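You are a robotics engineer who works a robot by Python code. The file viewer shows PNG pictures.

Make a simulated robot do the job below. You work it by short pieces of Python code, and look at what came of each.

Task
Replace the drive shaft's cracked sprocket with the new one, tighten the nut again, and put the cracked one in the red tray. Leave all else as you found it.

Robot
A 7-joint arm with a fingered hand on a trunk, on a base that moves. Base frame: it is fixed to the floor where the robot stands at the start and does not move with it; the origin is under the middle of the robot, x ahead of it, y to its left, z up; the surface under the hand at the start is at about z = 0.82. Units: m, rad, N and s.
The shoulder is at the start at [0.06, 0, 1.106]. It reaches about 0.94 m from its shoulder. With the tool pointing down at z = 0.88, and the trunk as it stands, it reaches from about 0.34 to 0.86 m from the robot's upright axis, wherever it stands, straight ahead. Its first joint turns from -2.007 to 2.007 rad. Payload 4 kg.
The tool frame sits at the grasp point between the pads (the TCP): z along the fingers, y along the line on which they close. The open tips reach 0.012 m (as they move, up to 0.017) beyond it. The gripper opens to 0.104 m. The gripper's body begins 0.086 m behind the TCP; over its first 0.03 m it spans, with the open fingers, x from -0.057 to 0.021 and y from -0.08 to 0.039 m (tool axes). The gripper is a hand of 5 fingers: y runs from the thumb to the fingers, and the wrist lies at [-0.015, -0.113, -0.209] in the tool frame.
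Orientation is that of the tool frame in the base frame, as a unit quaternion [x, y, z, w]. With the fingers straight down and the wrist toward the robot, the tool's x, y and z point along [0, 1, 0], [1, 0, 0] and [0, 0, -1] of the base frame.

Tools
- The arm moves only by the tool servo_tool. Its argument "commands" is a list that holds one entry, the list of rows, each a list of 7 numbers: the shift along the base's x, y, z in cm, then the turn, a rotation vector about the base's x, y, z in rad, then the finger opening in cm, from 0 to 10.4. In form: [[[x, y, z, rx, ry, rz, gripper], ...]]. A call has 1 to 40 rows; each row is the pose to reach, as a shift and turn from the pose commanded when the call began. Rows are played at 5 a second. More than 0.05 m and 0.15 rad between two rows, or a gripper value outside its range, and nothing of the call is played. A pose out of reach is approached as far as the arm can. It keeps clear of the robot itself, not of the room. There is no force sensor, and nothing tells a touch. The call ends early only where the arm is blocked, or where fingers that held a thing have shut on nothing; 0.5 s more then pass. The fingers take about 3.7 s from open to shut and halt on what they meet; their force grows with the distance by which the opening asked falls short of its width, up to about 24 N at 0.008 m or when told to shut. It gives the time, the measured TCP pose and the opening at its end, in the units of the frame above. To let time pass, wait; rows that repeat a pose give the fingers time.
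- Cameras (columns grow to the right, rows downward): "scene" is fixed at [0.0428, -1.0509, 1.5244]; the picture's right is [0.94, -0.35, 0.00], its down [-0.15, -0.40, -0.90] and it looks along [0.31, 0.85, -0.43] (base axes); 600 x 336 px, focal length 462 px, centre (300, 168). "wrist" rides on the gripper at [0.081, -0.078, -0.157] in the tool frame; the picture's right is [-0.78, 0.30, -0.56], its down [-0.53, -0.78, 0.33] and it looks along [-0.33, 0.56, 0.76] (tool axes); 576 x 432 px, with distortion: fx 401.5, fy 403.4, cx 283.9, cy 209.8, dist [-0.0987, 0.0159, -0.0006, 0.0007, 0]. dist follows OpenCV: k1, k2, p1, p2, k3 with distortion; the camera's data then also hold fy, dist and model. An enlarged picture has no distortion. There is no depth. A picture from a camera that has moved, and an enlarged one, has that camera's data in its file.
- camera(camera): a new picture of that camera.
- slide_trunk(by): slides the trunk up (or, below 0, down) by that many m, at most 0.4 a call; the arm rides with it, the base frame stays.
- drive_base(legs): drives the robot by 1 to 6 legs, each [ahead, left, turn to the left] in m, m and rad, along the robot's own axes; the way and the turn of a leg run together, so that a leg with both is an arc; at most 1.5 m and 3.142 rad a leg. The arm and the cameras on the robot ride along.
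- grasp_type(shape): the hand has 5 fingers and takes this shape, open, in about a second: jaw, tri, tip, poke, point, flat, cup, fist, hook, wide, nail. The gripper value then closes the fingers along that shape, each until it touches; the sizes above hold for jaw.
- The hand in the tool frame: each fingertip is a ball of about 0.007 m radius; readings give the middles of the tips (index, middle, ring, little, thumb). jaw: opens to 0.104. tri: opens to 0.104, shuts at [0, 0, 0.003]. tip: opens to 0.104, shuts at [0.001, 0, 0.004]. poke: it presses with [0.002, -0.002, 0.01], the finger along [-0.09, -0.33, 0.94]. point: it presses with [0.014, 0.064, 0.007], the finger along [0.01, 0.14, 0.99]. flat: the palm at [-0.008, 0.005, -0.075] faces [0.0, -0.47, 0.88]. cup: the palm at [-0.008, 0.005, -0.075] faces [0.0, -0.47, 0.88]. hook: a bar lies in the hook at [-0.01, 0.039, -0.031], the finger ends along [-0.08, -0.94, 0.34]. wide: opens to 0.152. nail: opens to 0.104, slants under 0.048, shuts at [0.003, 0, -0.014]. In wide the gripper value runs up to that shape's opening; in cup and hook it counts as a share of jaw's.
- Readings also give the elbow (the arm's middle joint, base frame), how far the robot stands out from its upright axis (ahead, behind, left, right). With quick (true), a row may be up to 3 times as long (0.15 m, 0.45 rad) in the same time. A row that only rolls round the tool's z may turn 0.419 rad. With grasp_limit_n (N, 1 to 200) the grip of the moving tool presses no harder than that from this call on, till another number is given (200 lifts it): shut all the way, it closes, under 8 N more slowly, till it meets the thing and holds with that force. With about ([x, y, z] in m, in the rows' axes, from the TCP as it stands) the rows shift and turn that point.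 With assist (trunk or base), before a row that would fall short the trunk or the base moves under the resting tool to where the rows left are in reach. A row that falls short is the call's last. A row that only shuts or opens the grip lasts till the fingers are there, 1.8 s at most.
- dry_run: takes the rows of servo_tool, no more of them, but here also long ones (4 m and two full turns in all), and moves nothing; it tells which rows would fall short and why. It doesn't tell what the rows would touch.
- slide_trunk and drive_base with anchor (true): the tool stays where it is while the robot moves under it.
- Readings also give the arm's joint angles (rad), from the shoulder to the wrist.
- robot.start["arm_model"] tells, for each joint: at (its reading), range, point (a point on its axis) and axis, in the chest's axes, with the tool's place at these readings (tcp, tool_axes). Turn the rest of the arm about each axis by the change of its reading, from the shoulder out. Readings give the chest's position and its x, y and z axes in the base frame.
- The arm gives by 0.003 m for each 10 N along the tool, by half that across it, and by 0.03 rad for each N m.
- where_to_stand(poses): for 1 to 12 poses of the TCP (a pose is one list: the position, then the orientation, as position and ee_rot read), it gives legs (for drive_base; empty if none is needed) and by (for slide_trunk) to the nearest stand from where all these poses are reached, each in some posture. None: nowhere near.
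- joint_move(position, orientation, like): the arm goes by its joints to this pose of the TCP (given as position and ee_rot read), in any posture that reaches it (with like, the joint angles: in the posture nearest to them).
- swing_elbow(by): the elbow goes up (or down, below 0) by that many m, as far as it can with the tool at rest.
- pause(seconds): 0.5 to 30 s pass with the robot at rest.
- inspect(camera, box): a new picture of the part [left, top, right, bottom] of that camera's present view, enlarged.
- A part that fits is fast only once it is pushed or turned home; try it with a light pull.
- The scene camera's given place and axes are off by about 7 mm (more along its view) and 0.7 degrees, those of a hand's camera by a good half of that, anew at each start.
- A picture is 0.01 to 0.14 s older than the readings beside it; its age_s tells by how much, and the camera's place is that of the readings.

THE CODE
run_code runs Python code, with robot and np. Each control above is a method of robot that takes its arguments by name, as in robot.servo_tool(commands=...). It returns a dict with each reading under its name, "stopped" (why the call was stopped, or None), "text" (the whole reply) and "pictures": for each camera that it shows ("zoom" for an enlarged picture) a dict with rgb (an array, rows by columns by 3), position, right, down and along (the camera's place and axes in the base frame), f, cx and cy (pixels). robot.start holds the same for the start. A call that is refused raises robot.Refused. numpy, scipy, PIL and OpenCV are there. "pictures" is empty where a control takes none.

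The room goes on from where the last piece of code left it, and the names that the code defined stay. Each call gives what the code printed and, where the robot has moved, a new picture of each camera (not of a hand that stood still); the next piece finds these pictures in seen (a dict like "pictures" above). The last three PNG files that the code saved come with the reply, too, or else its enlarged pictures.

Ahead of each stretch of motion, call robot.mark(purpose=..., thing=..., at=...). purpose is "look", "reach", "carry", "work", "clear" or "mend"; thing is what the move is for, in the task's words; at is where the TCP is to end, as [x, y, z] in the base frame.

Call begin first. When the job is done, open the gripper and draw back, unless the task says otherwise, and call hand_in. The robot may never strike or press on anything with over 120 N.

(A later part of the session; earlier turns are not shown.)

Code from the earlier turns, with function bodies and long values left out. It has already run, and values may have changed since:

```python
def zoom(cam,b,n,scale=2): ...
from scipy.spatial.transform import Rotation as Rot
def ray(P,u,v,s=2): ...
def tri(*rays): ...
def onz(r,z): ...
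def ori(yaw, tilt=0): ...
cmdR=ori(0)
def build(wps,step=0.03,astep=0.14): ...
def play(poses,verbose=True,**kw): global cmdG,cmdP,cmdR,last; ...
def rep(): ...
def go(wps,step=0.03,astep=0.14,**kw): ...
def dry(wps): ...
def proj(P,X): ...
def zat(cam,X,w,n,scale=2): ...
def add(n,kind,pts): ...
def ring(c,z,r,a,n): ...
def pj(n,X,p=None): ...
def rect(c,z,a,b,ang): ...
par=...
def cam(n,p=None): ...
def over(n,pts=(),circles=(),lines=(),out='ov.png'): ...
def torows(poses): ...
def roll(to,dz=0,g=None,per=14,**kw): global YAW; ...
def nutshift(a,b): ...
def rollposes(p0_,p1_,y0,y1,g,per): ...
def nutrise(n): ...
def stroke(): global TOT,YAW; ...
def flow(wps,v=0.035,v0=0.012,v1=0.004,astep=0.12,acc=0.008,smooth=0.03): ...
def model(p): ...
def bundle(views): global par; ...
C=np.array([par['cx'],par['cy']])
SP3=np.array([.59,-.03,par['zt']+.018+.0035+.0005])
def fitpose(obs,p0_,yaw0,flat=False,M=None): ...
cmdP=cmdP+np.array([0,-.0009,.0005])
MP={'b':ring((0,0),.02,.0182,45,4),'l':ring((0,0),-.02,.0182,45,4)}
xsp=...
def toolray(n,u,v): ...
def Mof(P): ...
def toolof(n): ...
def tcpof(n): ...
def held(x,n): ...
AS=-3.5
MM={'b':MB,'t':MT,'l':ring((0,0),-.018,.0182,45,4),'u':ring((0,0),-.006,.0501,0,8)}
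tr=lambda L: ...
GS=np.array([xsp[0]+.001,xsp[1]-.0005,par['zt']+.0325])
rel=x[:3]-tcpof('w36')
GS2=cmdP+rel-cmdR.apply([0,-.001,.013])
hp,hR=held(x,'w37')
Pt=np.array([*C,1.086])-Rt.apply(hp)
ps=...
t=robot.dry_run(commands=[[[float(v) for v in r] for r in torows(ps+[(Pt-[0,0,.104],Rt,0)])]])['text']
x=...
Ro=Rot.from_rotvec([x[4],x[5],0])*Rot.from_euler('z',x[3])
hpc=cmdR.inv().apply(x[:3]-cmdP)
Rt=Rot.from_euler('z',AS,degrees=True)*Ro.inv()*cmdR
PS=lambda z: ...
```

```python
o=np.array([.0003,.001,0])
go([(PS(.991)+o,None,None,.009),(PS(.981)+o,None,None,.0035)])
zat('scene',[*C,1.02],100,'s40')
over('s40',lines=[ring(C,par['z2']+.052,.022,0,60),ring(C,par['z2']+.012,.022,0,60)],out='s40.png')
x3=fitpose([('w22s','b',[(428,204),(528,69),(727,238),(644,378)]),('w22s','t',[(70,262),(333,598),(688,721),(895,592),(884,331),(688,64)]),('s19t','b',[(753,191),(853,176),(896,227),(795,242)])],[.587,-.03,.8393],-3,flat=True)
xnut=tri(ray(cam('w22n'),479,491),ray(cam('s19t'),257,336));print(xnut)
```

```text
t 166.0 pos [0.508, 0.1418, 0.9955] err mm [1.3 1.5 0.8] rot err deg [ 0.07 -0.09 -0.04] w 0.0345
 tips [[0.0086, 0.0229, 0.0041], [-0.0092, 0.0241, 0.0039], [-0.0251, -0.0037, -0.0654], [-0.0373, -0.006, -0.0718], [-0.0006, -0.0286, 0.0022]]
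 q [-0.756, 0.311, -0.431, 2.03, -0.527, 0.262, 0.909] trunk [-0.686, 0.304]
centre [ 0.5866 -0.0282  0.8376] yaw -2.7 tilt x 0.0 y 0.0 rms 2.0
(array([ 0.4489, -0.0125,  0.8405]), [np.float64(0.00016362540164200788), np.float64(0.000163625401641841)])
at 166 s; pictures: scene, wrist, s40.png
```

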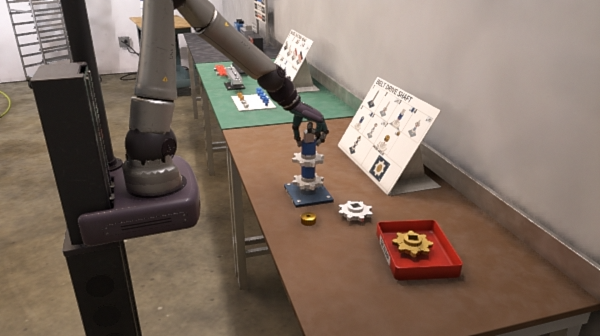

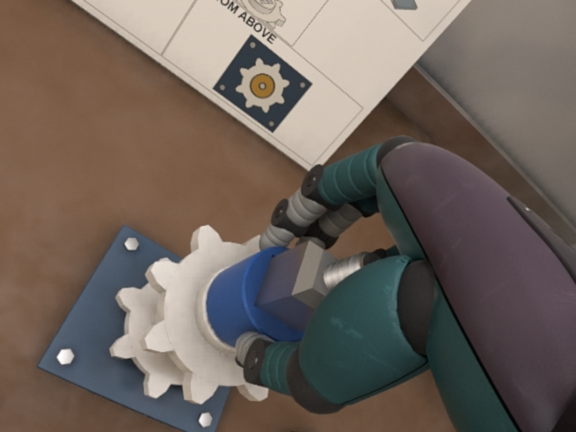

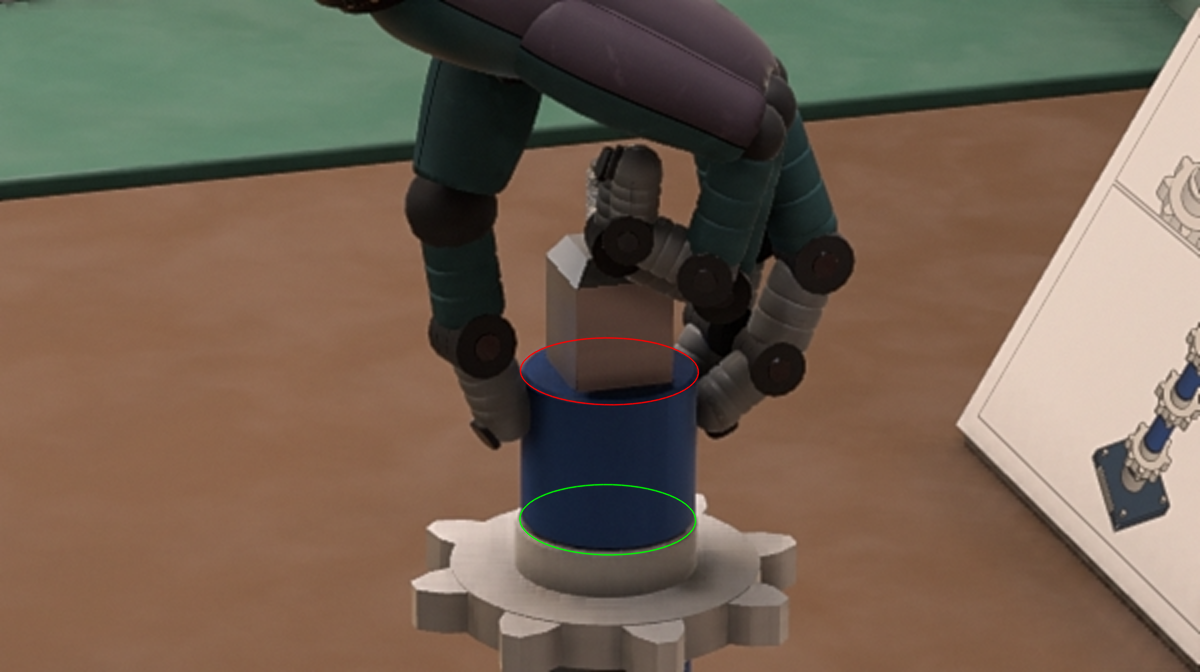

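```python
robot.mark(purpose='clear',thing='spacer',at=[.506,.139,1.08])
p=cmdP+[0,0,.0005]
play([(cmdP.copy(),cmdR,5.8)],verbose=False)
R3=ori(20.3)
GT=np.array([x3[0],x3[1],par['zt']+.018])-R3.apply([.0012,-.001,.0028]);print(GT,SP3)
robot.mark(purpose='reach',thing='top sprocket',at=[float(v) for v in GT])
ps=flow([([.506,.1385,1.09],None,6.4),([.565,.0,1.06],ori(12),8.8),([*GT[:2],.96],R3,9.8),([*GT[:2],.872],None,None)],v0=.008,v1=0.008,smooth=.02)
t=robot.dry_run(commands=[[[float(v) for v in r] for r in torows(ps+[(GT,R3,9.8)])]])['text'];print(t)
if t.startswith('every'):
    play(ps)
    zat('scene',GT,100,'s41');zat('wrist',GT,340,'w41')
```

```text
[ 0.5879 -0.029   0.8421] [ 0.59   -0.03    0.8433]
every row is in reach
fingertips at the last pose, as now bent (base frame): [[0.619, -0.007, 0.838], [0.625, -0.024, 0.838], [0.59, -0.054, 0.9], [0.592, -0.065, 0.904], [0.554, -0.041, 0.839]]
t 171.5 pos [0.5863, -0.0262, 0.8724] err mm [-1.6  2.8  0.4] rot err deg [0.04 0.25 0.06] w 0.0956
 tips [[0.009, 0.0557, 0.0038], [-0.0087, 0.0556, 0.0036], [-0.0252, -0.0064, -0.0554], [-0.0357, -0.0092, -0.0617], [-0.0003, -0.0577, 0.0019]]
 q [0.513, 0.766, 0.419, 1.808, 0.799, 0.112, -1.412] trunk [-0.686, 0.304]
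at 172 s; pictures: scene, wrist, s41.png, w41.png
```

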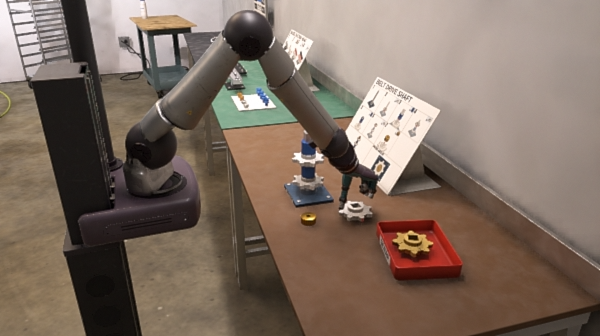

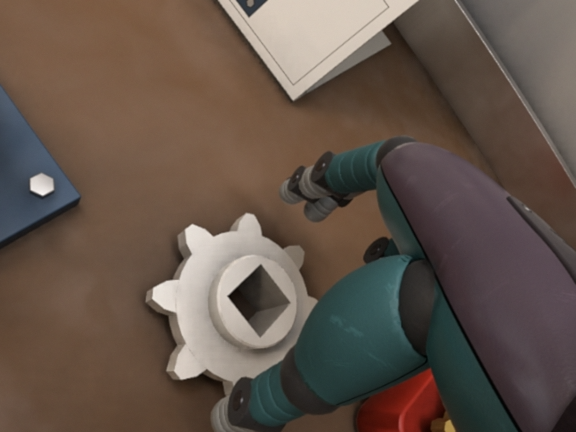

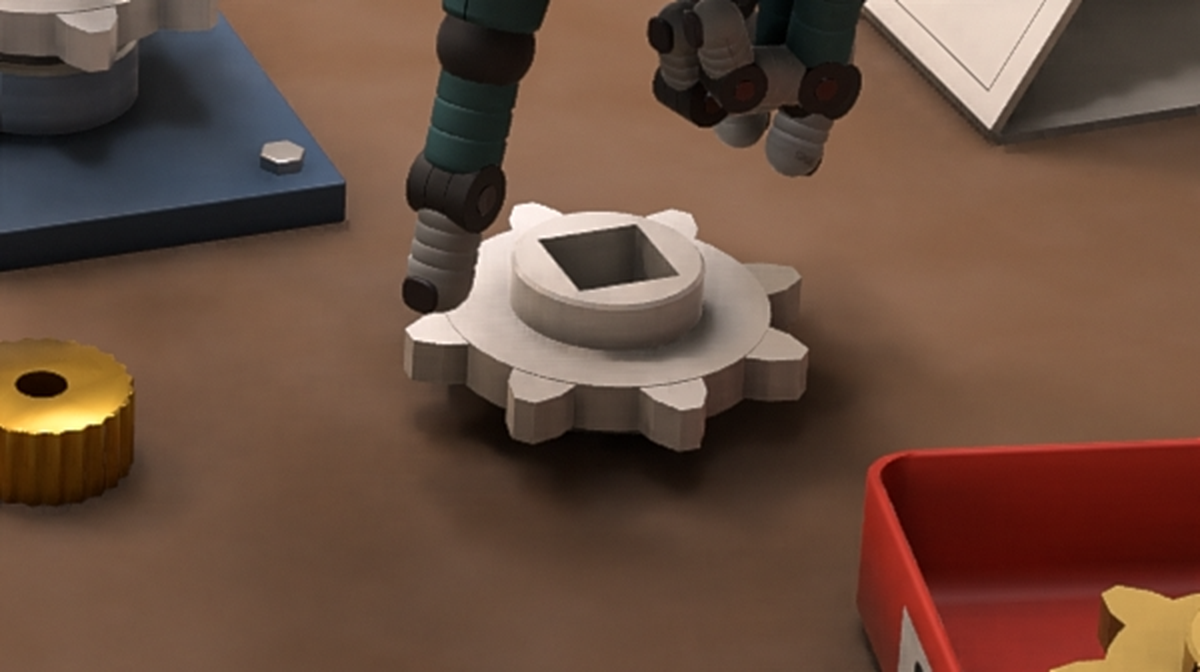

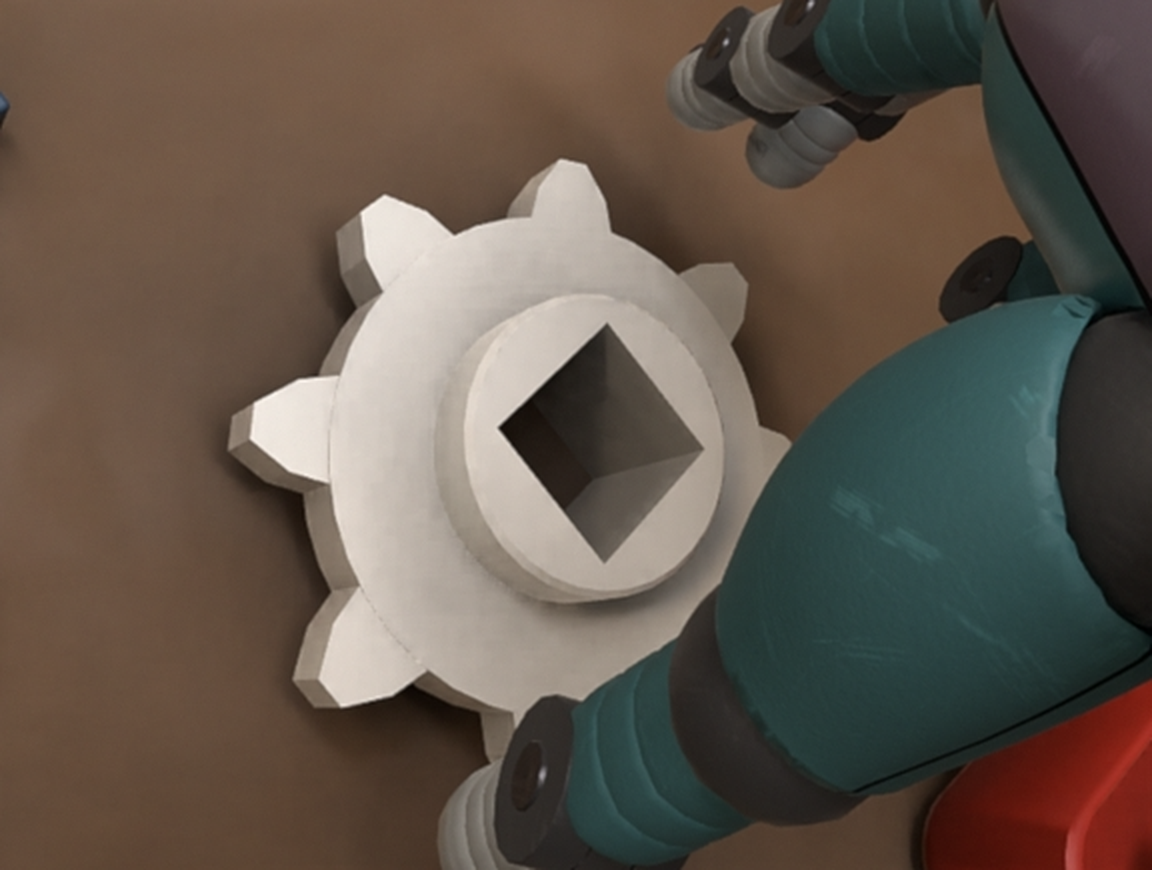

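```python
x=fitpose([('w41','b',[(498,427),(607,323),(705,449),(605,563)]),('w41','t',[(571,161),(372,203),(250,420),(329,694),(740,273)])],x3[:3],-3,flat=True)
R3=ori(np.degrees(x[3])+22.8)
rel=x[:3]-tcpof('w41');GT2=cmdP+rel-R3.apply([.001,-.001,.003]);print(GT2,GT)
play(build([(GT2,R3,9.4,0.008)])+[(GT2,R3,0)],grasp_limit_n=14)
zat('scene',GT,100,'s42');zat('wrist',GT,380,'w42')
```

```text
centre [ 0.5858 -0.0296  0.8384] yaw -2.7 tilt x -0.0 y 0.0 rms 1.1
[ 0.5896 -0.0316  0.8408] [ 0.5879 -0.029   0.8421]
t 174.1 pos [0.5891, -0.0301, 0.8425] err mm [-0.5  1.5  1.7] rot err deg [0.04 0.25 0.21] w 0.0747
 tips [[0.0076, 0.0434, 0.0034], [-0.008, 0.0485, 0.0041], [-0.0258, -0.007, -0.061], [-0.0358, -0.008, -0.067], [-0.0004, -0.0444, 0.0022]]
 q [0.574, 0.871, 0.49, 1.785, 0.768, 0.042, -1.459] trunk [-0.686, 0.304]
at 174 s; pictures: scene, wrist, s42.png, w42.png
```

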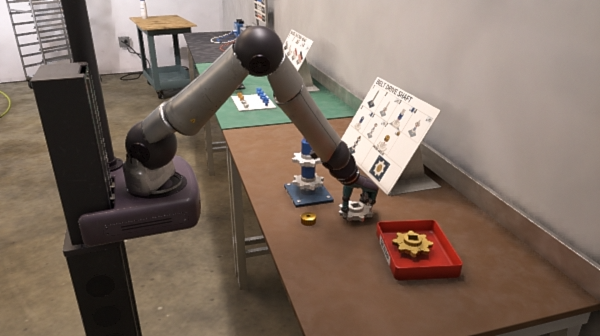

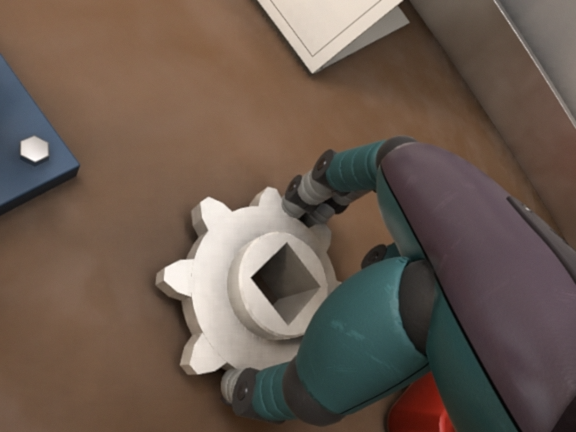

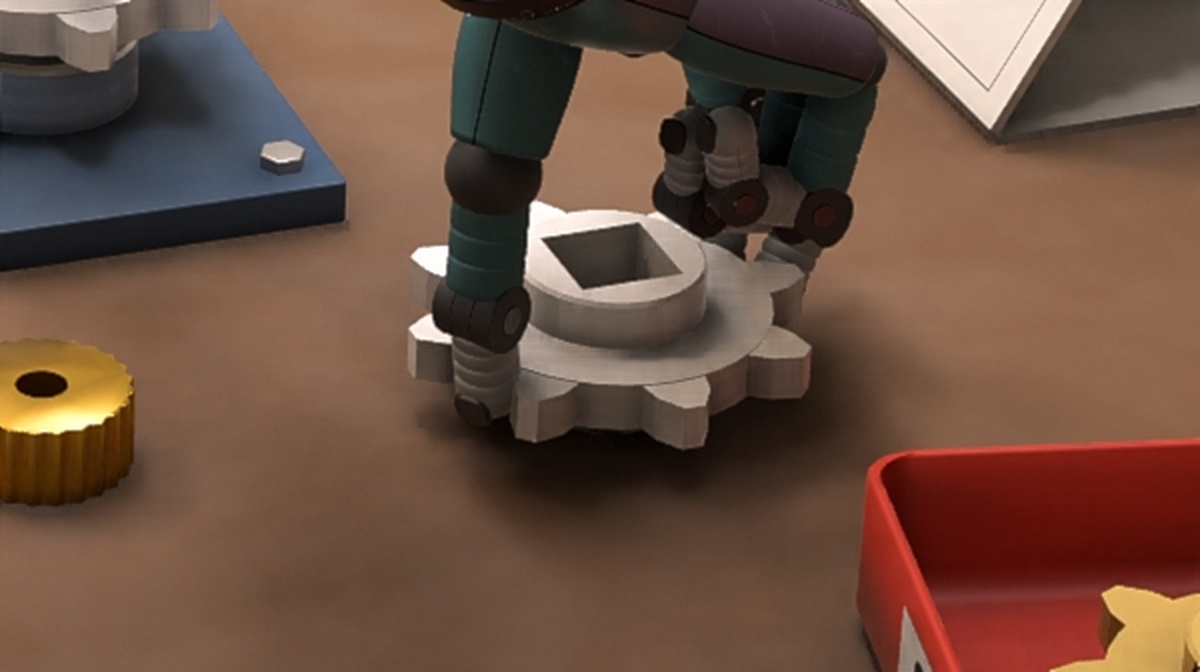

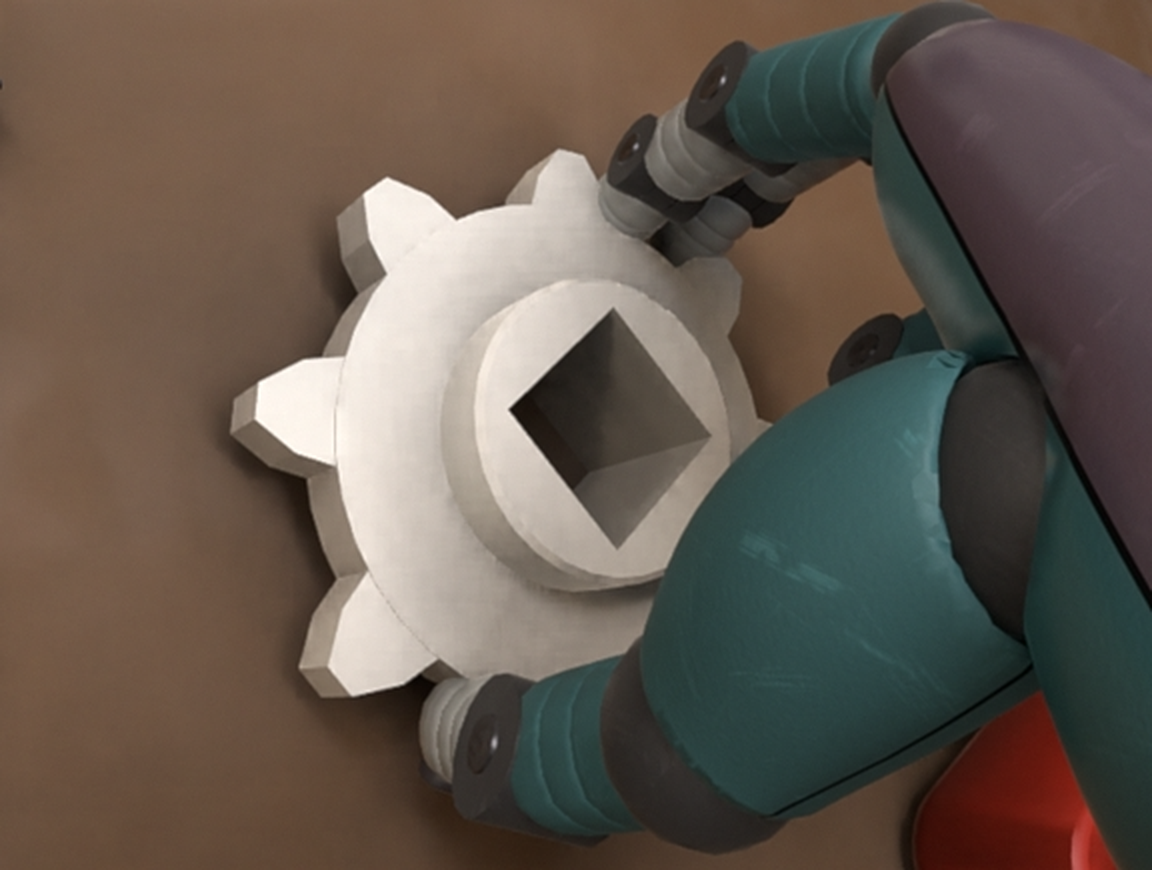

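```python
x=fitpose([('w42','b',[(508,410),(613,307),(712,435),(618,549)]),('w42','t',[(570,152),(375,186),(256,401),(339,681)])],x3[:3],-3,flat=True)
hp,hR=held(x,'w42');print(hp)
Rt=Rot.from_euler('z',AS-np.degrees(x[3]),degrees=True)*cmdR
Pt=np.array([*C,1.084])-Rt.apply(hp)-[0,.001,0]
robot.mark(purpose='carry',thing='top sprocket',at=[float(Pt[0]),float(Pt[1]),1.024])
ps=flow([(cmdP+[0,0,.10],None,None),([.56,.02,1.10],None,None),(Pt+[0,0,.015],Rt,None),(Pt,None,None)],v=.03,v0=.008,v1=0.005,smooth=.025)
t=robot.dry_run(commands=[[[float(v) for v in r] for r in torows(ps+[(Pt-[0,0,.064],Rt,0)])]])['text'];print(t)
if t.startswith('every'):
    play(ps)
    zat('scene',[*C,1.07],100,'s43');zat('wrist',[*C,1.07],400,'w43')
```

```text
centre [ 0.5886 -0.0291  0.8387] yaw -2.4 tilt x -0.0 y 0.0 rms 1.0
[0.0029 0.0001 0.0035]
every row is in reach
fingertips at the last pose, as now bent (base frame): [[0.545, 0.157, 1.02], [0.555, 0.143, 1.02], [0.508, 0.109, 1.085], [0.511, 0.099, 1.091], [0.465, 0.121, 1.021]]
t 178.4 pos [0.5072, 0.1364, 1.088] err mm [0.9 2.1 0.5] rot err deg [-0.21  0.29  0.29] w 0.0753
 tips [[0.0092, 0.0429, 0.0042], [-0.0074, 0.0489, 0.0039], [-0.0248, -0.0045, -0.065], [-0.037, -0.0052, -0.0698], [-0.0004, -0.0444, 0.0022]]
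 q [-0.213, 0.119, 0.028, 1.915, 0.124, 0.471, -0.192] trunk [-0.686, 0.304]
at 178 s; pictures: scene, wrist, s43.png, w43.png
```

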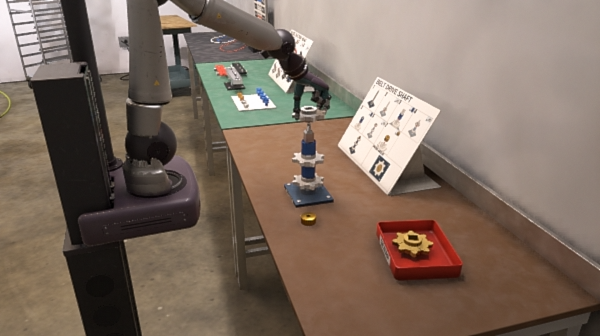

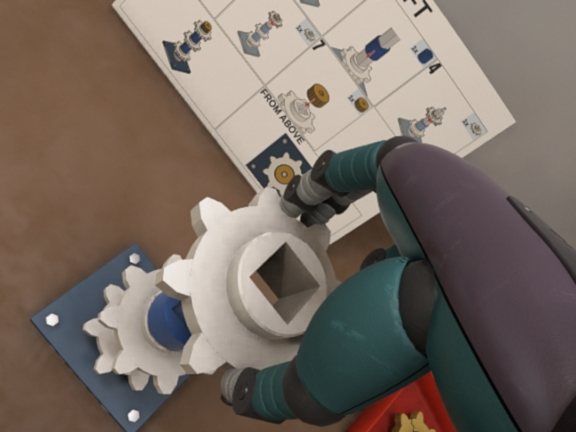

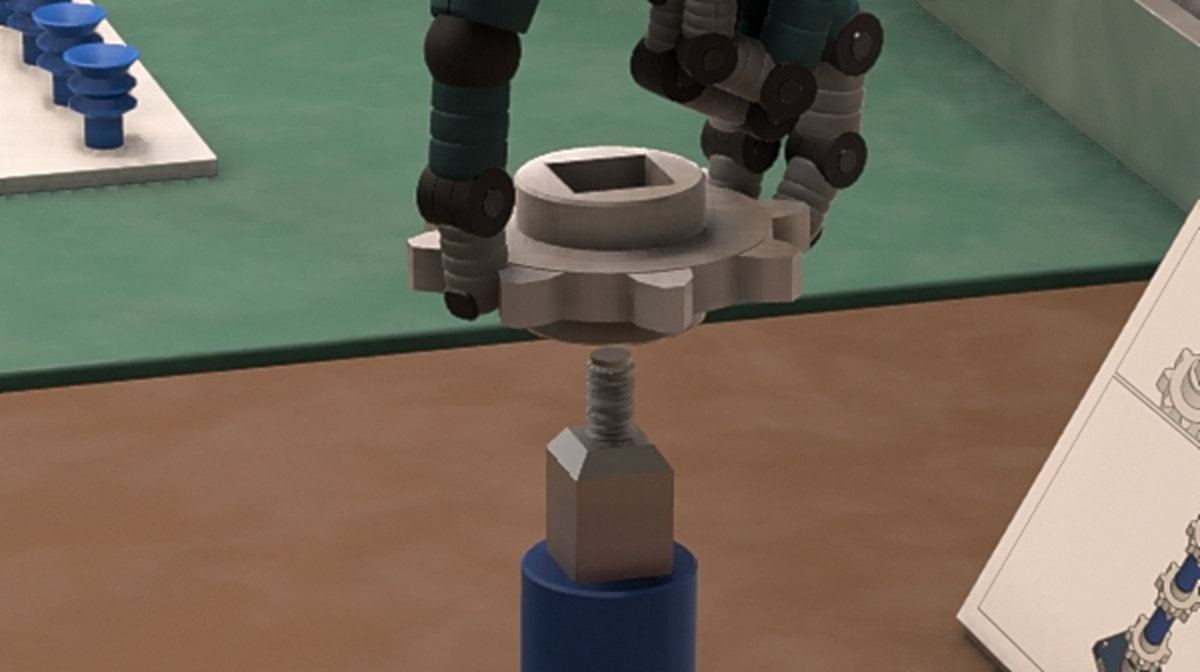

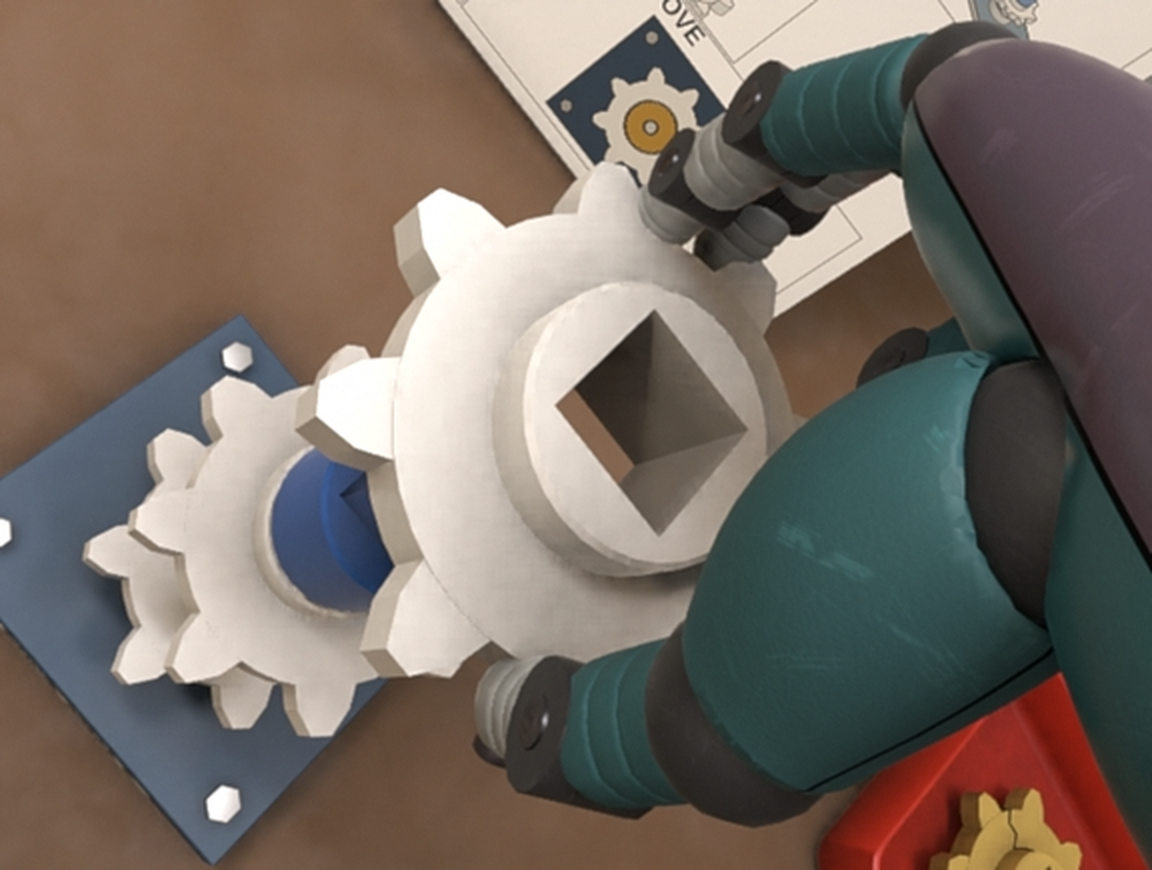

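```python
x=fitpose([('w43','b',[(555,405),(654,309),(749,429),(659,536)]),('w43','l',[(635,464)]),('w43','t',[(430,196),(319,398),(398,663)]),('s43','b',[(545,162),(645,154),(677,184),(575,192)]),('s43','t',[(679,287),(513,284),(798,253)])],[*C,1.084],-3,M=MM)
print('bolt check',[onz(ray(cam('w43'),*uv),par['zb'])-model(par)['bo'][i] for uv,i in(((236,356),0),((223,804),2))])
Ro=Rot.from_rotvec([x[4],x[5],0])*Rot.from_euler('z',x[3])
hpc=cmdR.inv().apply(x[:3]-cmdP)
Rt=Rot.from_euler('z',AS,degrees=True)*Ro.inv()*cmdR
PS=lambda z:np.array([*C,z])-Rt.apply(hpc)
print(PS(1.084)-cmdP)
if np.linalg.norm(PS(1.084)-cmdP)<.004:
    go([(PS(1.058),Rt,None,.007),(PS(1.040),None,None,.003),(PS(1.025),None,None,.005),(PS(1.019),None,None,.003)])
    zat('scene',[*C,1.04],100,'s44');zat('wrist',[*C,1.03],380,'w44')
```

```text
centre [0.5054 0.1392 1.0837] yaw -3.2 tilt x -0.8 y -0.5 rms 1.6
bolt check [array([-0.0002,  0.0009,  0.    ]), array([-0.0001,  0.0006,  0.    ])]
[ 0.0001 -0.0013  0.0002]
t 181.8 pos [0.5056, 0.1355, 1.0239] err mm [-0.9  2.5  1.2] rot err deg [-0.1  -0.04  0.32] w 0.0751
 tips [[0.0092, 0.0429, 0.0042], [-0.01, 0.0497, 0.0037], [-0.0248, -0.0045, -0.065], [-0.037, -0.0052, -0.0698], [-0.0002, -0.0436, 0.0034]]
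 q [-0.161, 0.22, 0.073, 2.011, 0.223, 0.278, -0.293] trunk [-0.686, 0.304]
at 182 s; pictures: scene, wrist, s44.png, w44.png
```

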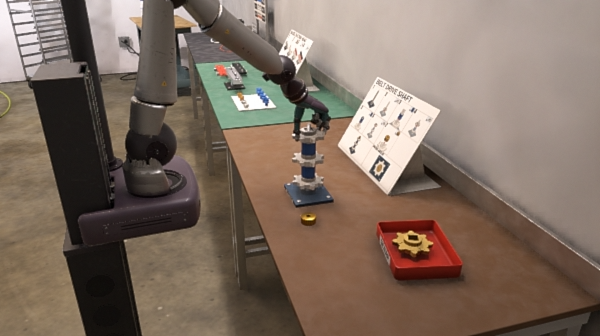

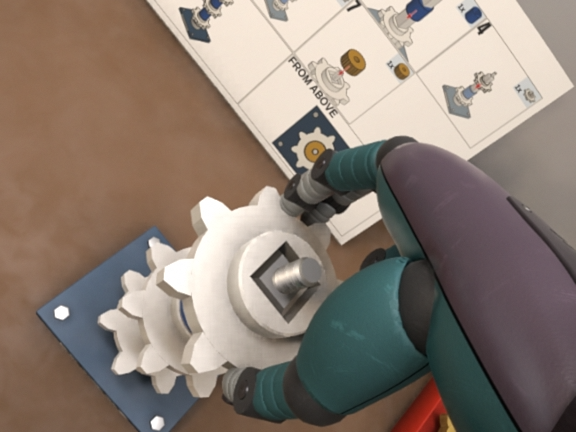

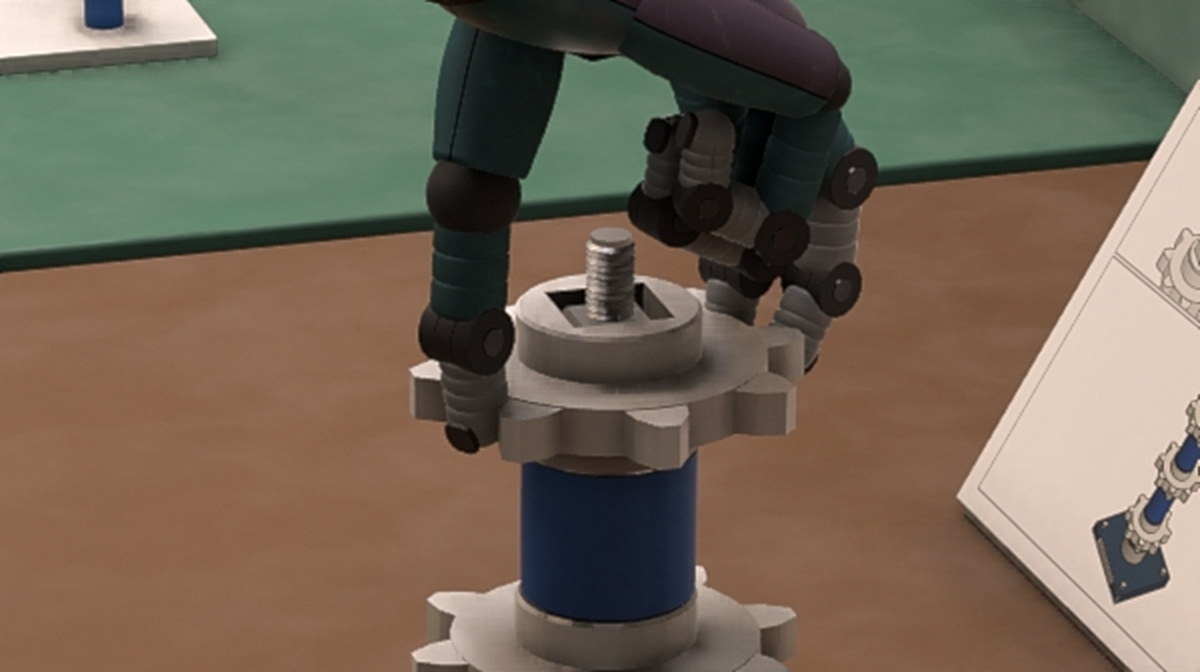

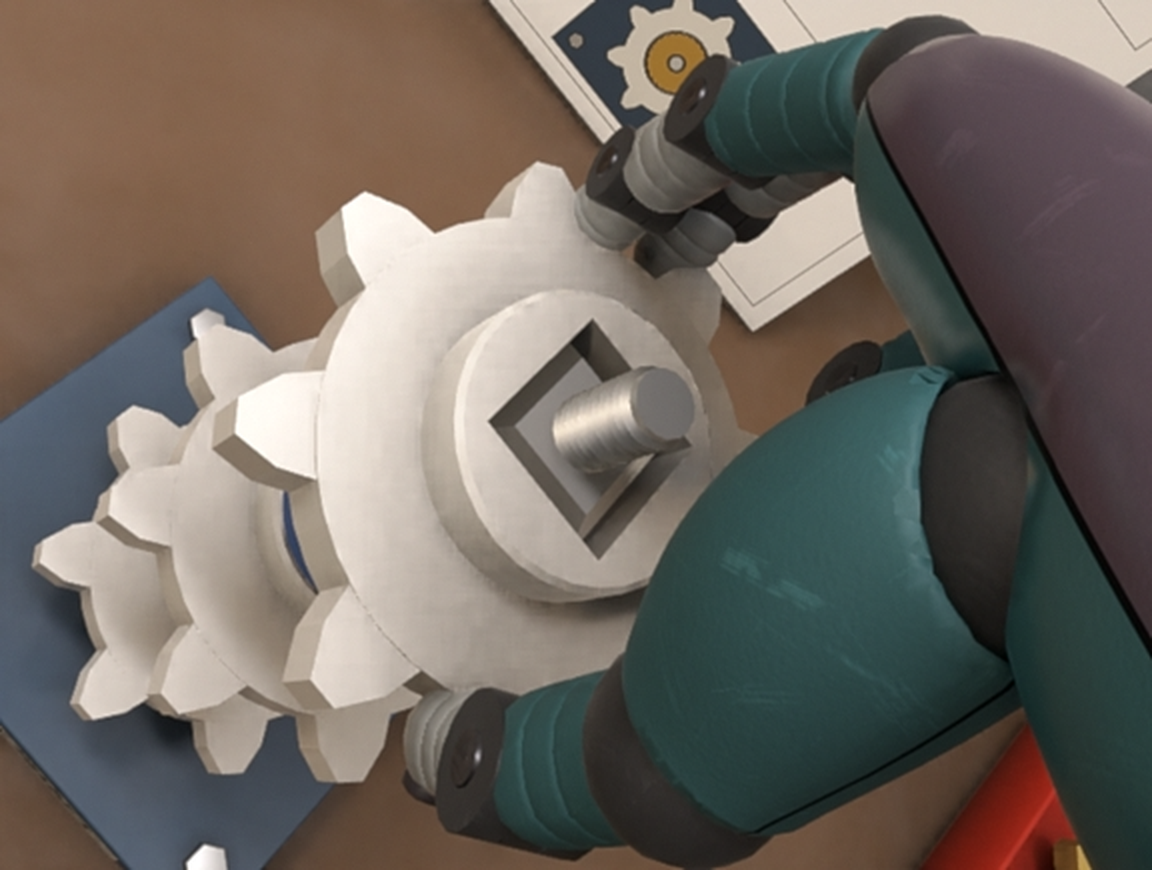

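```python
robot.mark(purpose='clear',thing='top sprocket',at=[.506,.134,1.08])
play([(cmdP.copy(),cmdR,9.6)],verbose=False)
cmdP=cmdP+[0,.0015,.0005]   # bookkeeping only: readings run this much off my running sum
RNu=ori(70)
GU=np.array([.449,-.0125,par['zt']+.0145])
robot.mark(purpose='reach',thing='nut',at=[float(v) for v in GU])
ps=flow([([*cmdP[:2],1.09],None,None),([.46,.01,1.07],ori(45),7.5),([*GU[:2],.96],RNu,6.2),([*GU[:2],.865],None,None)],v0=.008,v1=0.008,smooth=.02)
chk=[(GU,RNu,6),(GU+[0,0,.1],RNu,6),(np.array([.48,.05,1.09]),ori(120),6),(np.array([*C,1.09]),ori(160),6),(np.array([*C,1.078]),ori(160),6)]
t=robot.dry_run(commands=[[[float(v) for v in r] for r in torows(ps+chk)]])['text'];print(len(ps),t)
if t.startswith('every'):
    play(ps)
    zat('scene',GU,100,'s45');zat('wrist',GU,300,'w45')
```

```text
18 every row is in reach
fingertips at the last pose, as now bent (base frame): [[0.452, 0.149, 1.074], [0.456, 0.165, 1.074], [0.521, 0.158, 1.134], [0.527, 0.169, 1.14], [0.559, 0.118, 1.075]]
t 187.2 pos [0.4491, -0.0135, 0.8654] err mm [ 0.1 -1.   0.4] rot err deg [ 0.02  0.11 -0.39] w 0.0626
 tips [[0.0092, 0.0374, 0.0036], [-0.0089, 0.0378, 0.0032], [-0.0255, -0.0073, -0.0547], [-0.0367, -0.0081, -0.0615], [0.0002, -0.0392, 0.003]]
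 q [0.379, 0.667, 0.056, 1.977, 0.983, 0.763, -2.375] trunk [-0.686, 0.304]
at 187 s; pictures: scene, wrist, s45.png, w45.png
```

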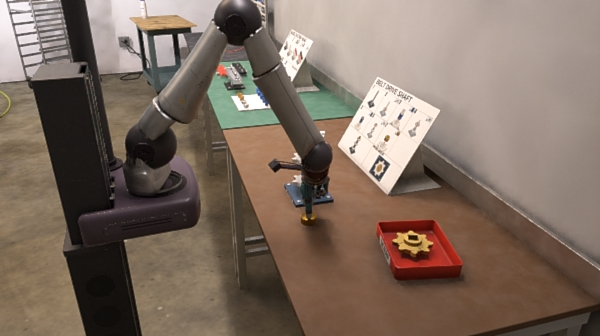

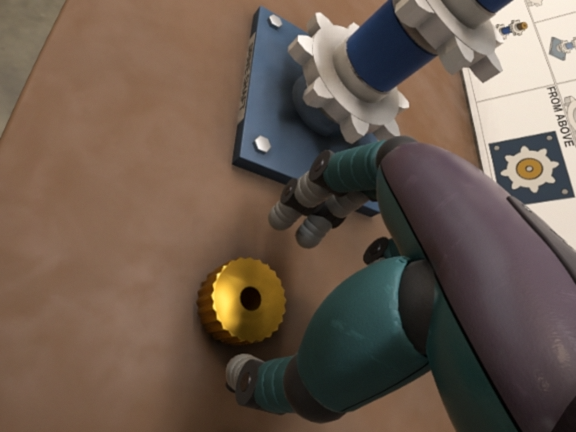

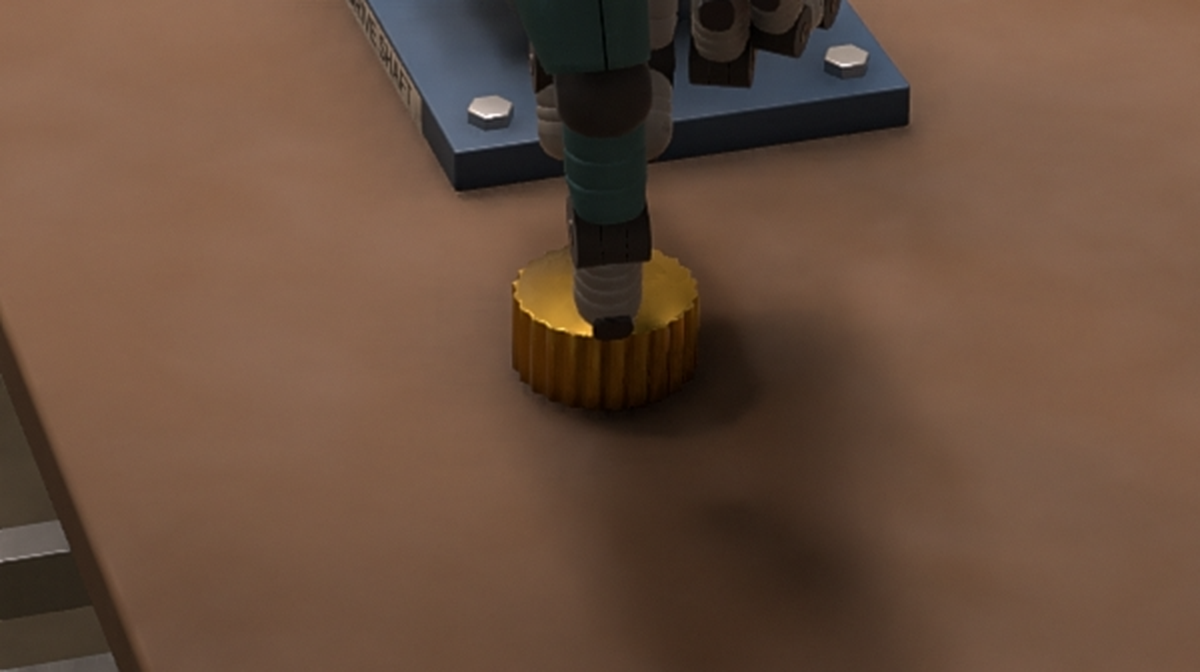

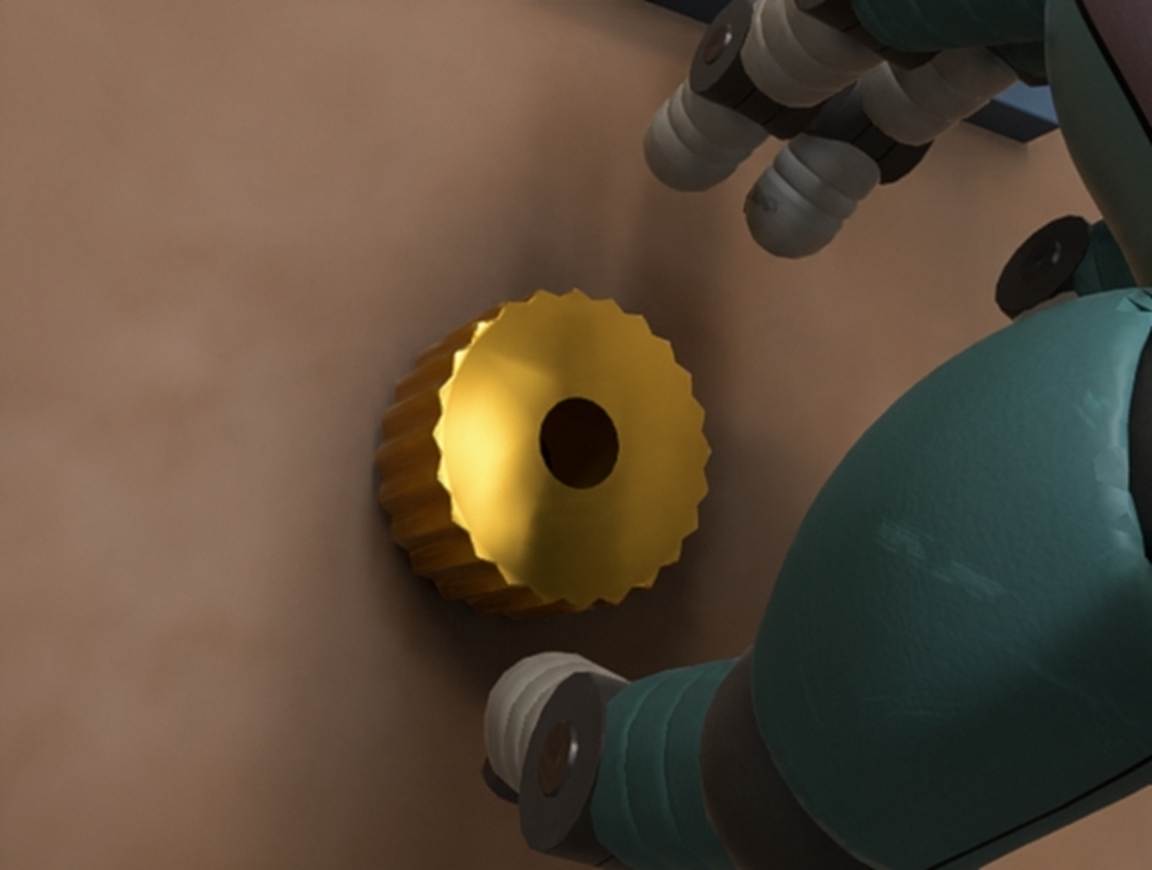

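```python
pn=onz(ray(cam('w45'),579,443),.8405);print(pn,tcpof('w45')-cmdP)
GU2=cmdP+(pn-tcpof('w45'))-cmdR.apply([0,0,0]);GU2[2]=.8355;print(GU2)
play(build([(GU2+[0,0,.006],None,5.6,0.008),(GU2,None,None,.003)])+[(GU2,cmdR,0)],grasp_limit_n=15)
zat('wrist',GU,300,'w46')
```

```text
[ 0.4488 -0.0128  0.8405] [-0.0011 -0.0012  0.    ]
[ 0.4499 -0.0116  0.8355]
t 190.1 pos [0.4494, -0.0122, 0.8357] err mm [-0.5 -0.6  0.2] rot err deg [ 0.02  0.11 -0.39] w 0.0345
 tips [[0.0092, 0.0241, 0.0038], [-0.0091, 0.025, 0.0039], [-0.0246, -0.0068, -0.0606], [-0.0358, -0.0083, -0.0672], [0.0003, -0.0272, 0.0032]]
 q [0.382, 0.747, 0.063, 1.963, 1.037, 0.721, -2.454] trunk [-0.686, 0.304]
at 190 s; pictures: scene, wrist, w46.png
```

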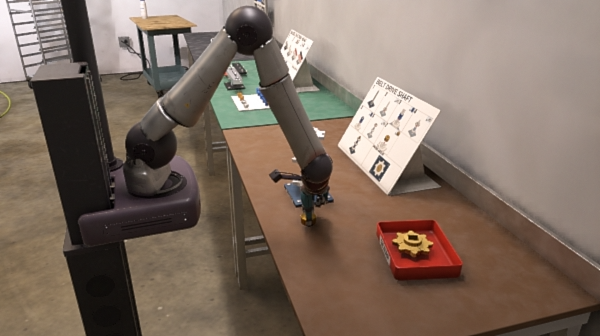

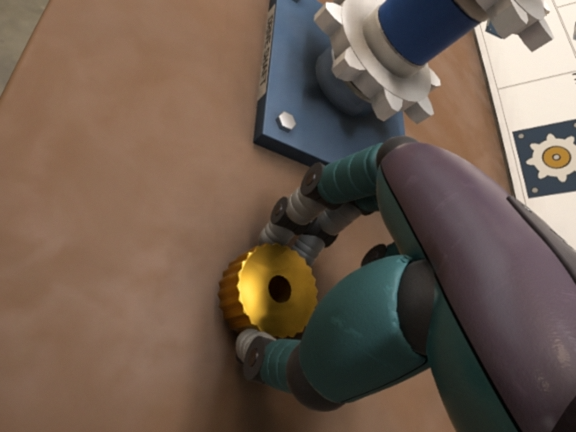

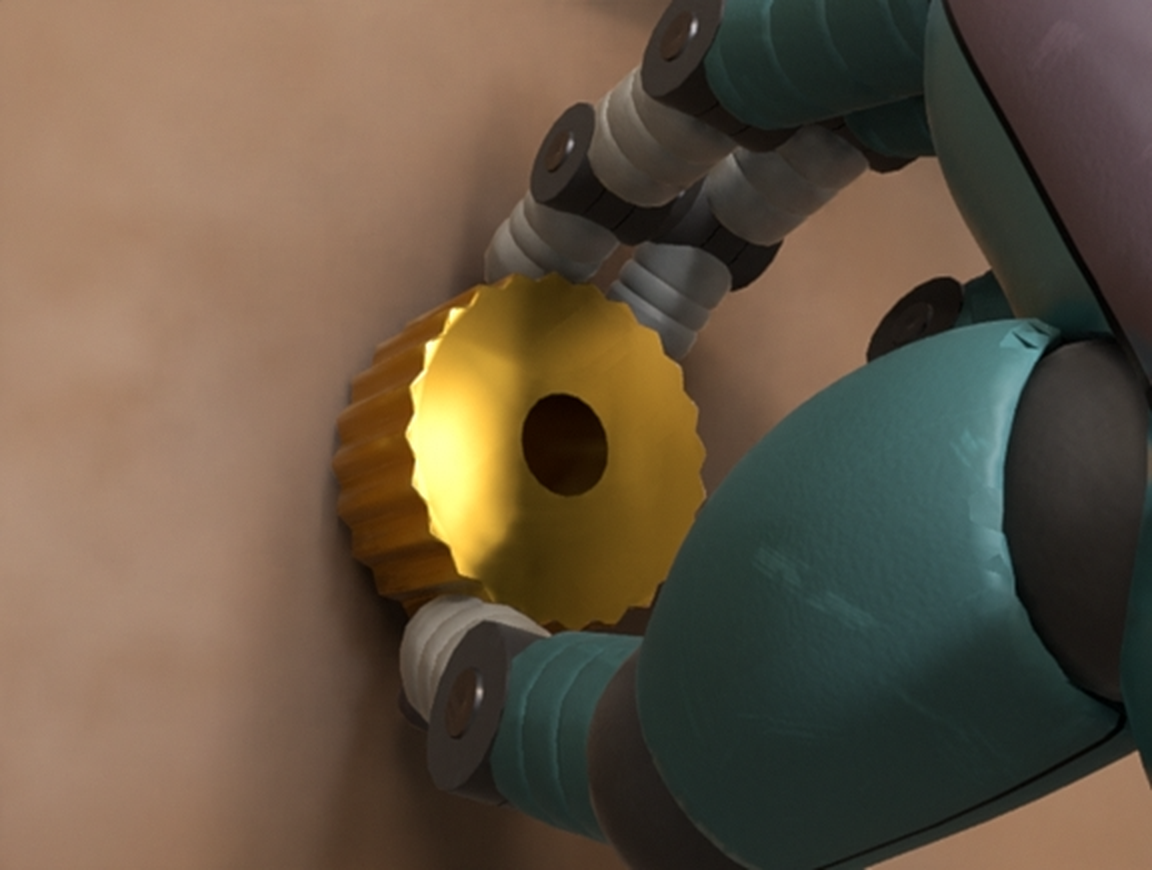

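```python
pn=onz(ray(cam('w46'),565,444),.8405);hn=cmdR.inv().apply(pn-tcpof('w46'));print(hn)
Rt=ori(160);Pt=np.array([*C,1.0815])-Rt.apply(hn)
robot.mark(purpose='carry',thing='nut',at=[float(Pt[0]),float(Pt[1]),1.061])
ps=flow([(cmdP+[0,0,.10],None,None),([.47,.03,1.09],ori(115),None),(Pt+[0,0,.014],Rt,None),(Pt,None,None)],v=.03,v0=.008,v1=0.004,smooth=.02,astep=.14)
t=robot.dry_run(commands=[[[float(v) for v in r] for r in torows(ps+[(Pt-[0,0,.016],Rt,0)])]])['text'];print(t)
if t.startswith('every'):
    play(ps);YAW=160
    zat('scene',[*C,1.05],100,'s47');zat('wrist',[*C,1.02],400,'w47')
```

```text
[ 0.0003  0.0003 -0.0048]
every row is in reach
fingertips at the last pose, as now bent (base frame): [[0.481, 0.137, 1.056], [0.486, 0.155, 1.056], [0.521, 0.159, 1.121], [0.526, 0.169, 1.127], [0.532, 0.128, 1.057]]
t 194.9 pos [0.5072, 0.1369, 1.0772] err mm [ 1.3 -1.4  0.5] rot err deg [-0.13  0.19  0.05] w 0.035
 tips [[0.0092, 0.0241, 0.0038], [-0.0088, 0.0234, 0.0038], [-0.0253, -0.0037, -0.0658], [-0.037, -0.0051, -0.07], [0.0008, -0.0272, 0.0035]]
 q [-0.052, 0.726, 0.272, 1.103, 0.202, 1.859, -2.484] trunk [-0.686, 0.304]
at 195 s; pictures: scene, wrist, s47.png, w47.png
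```

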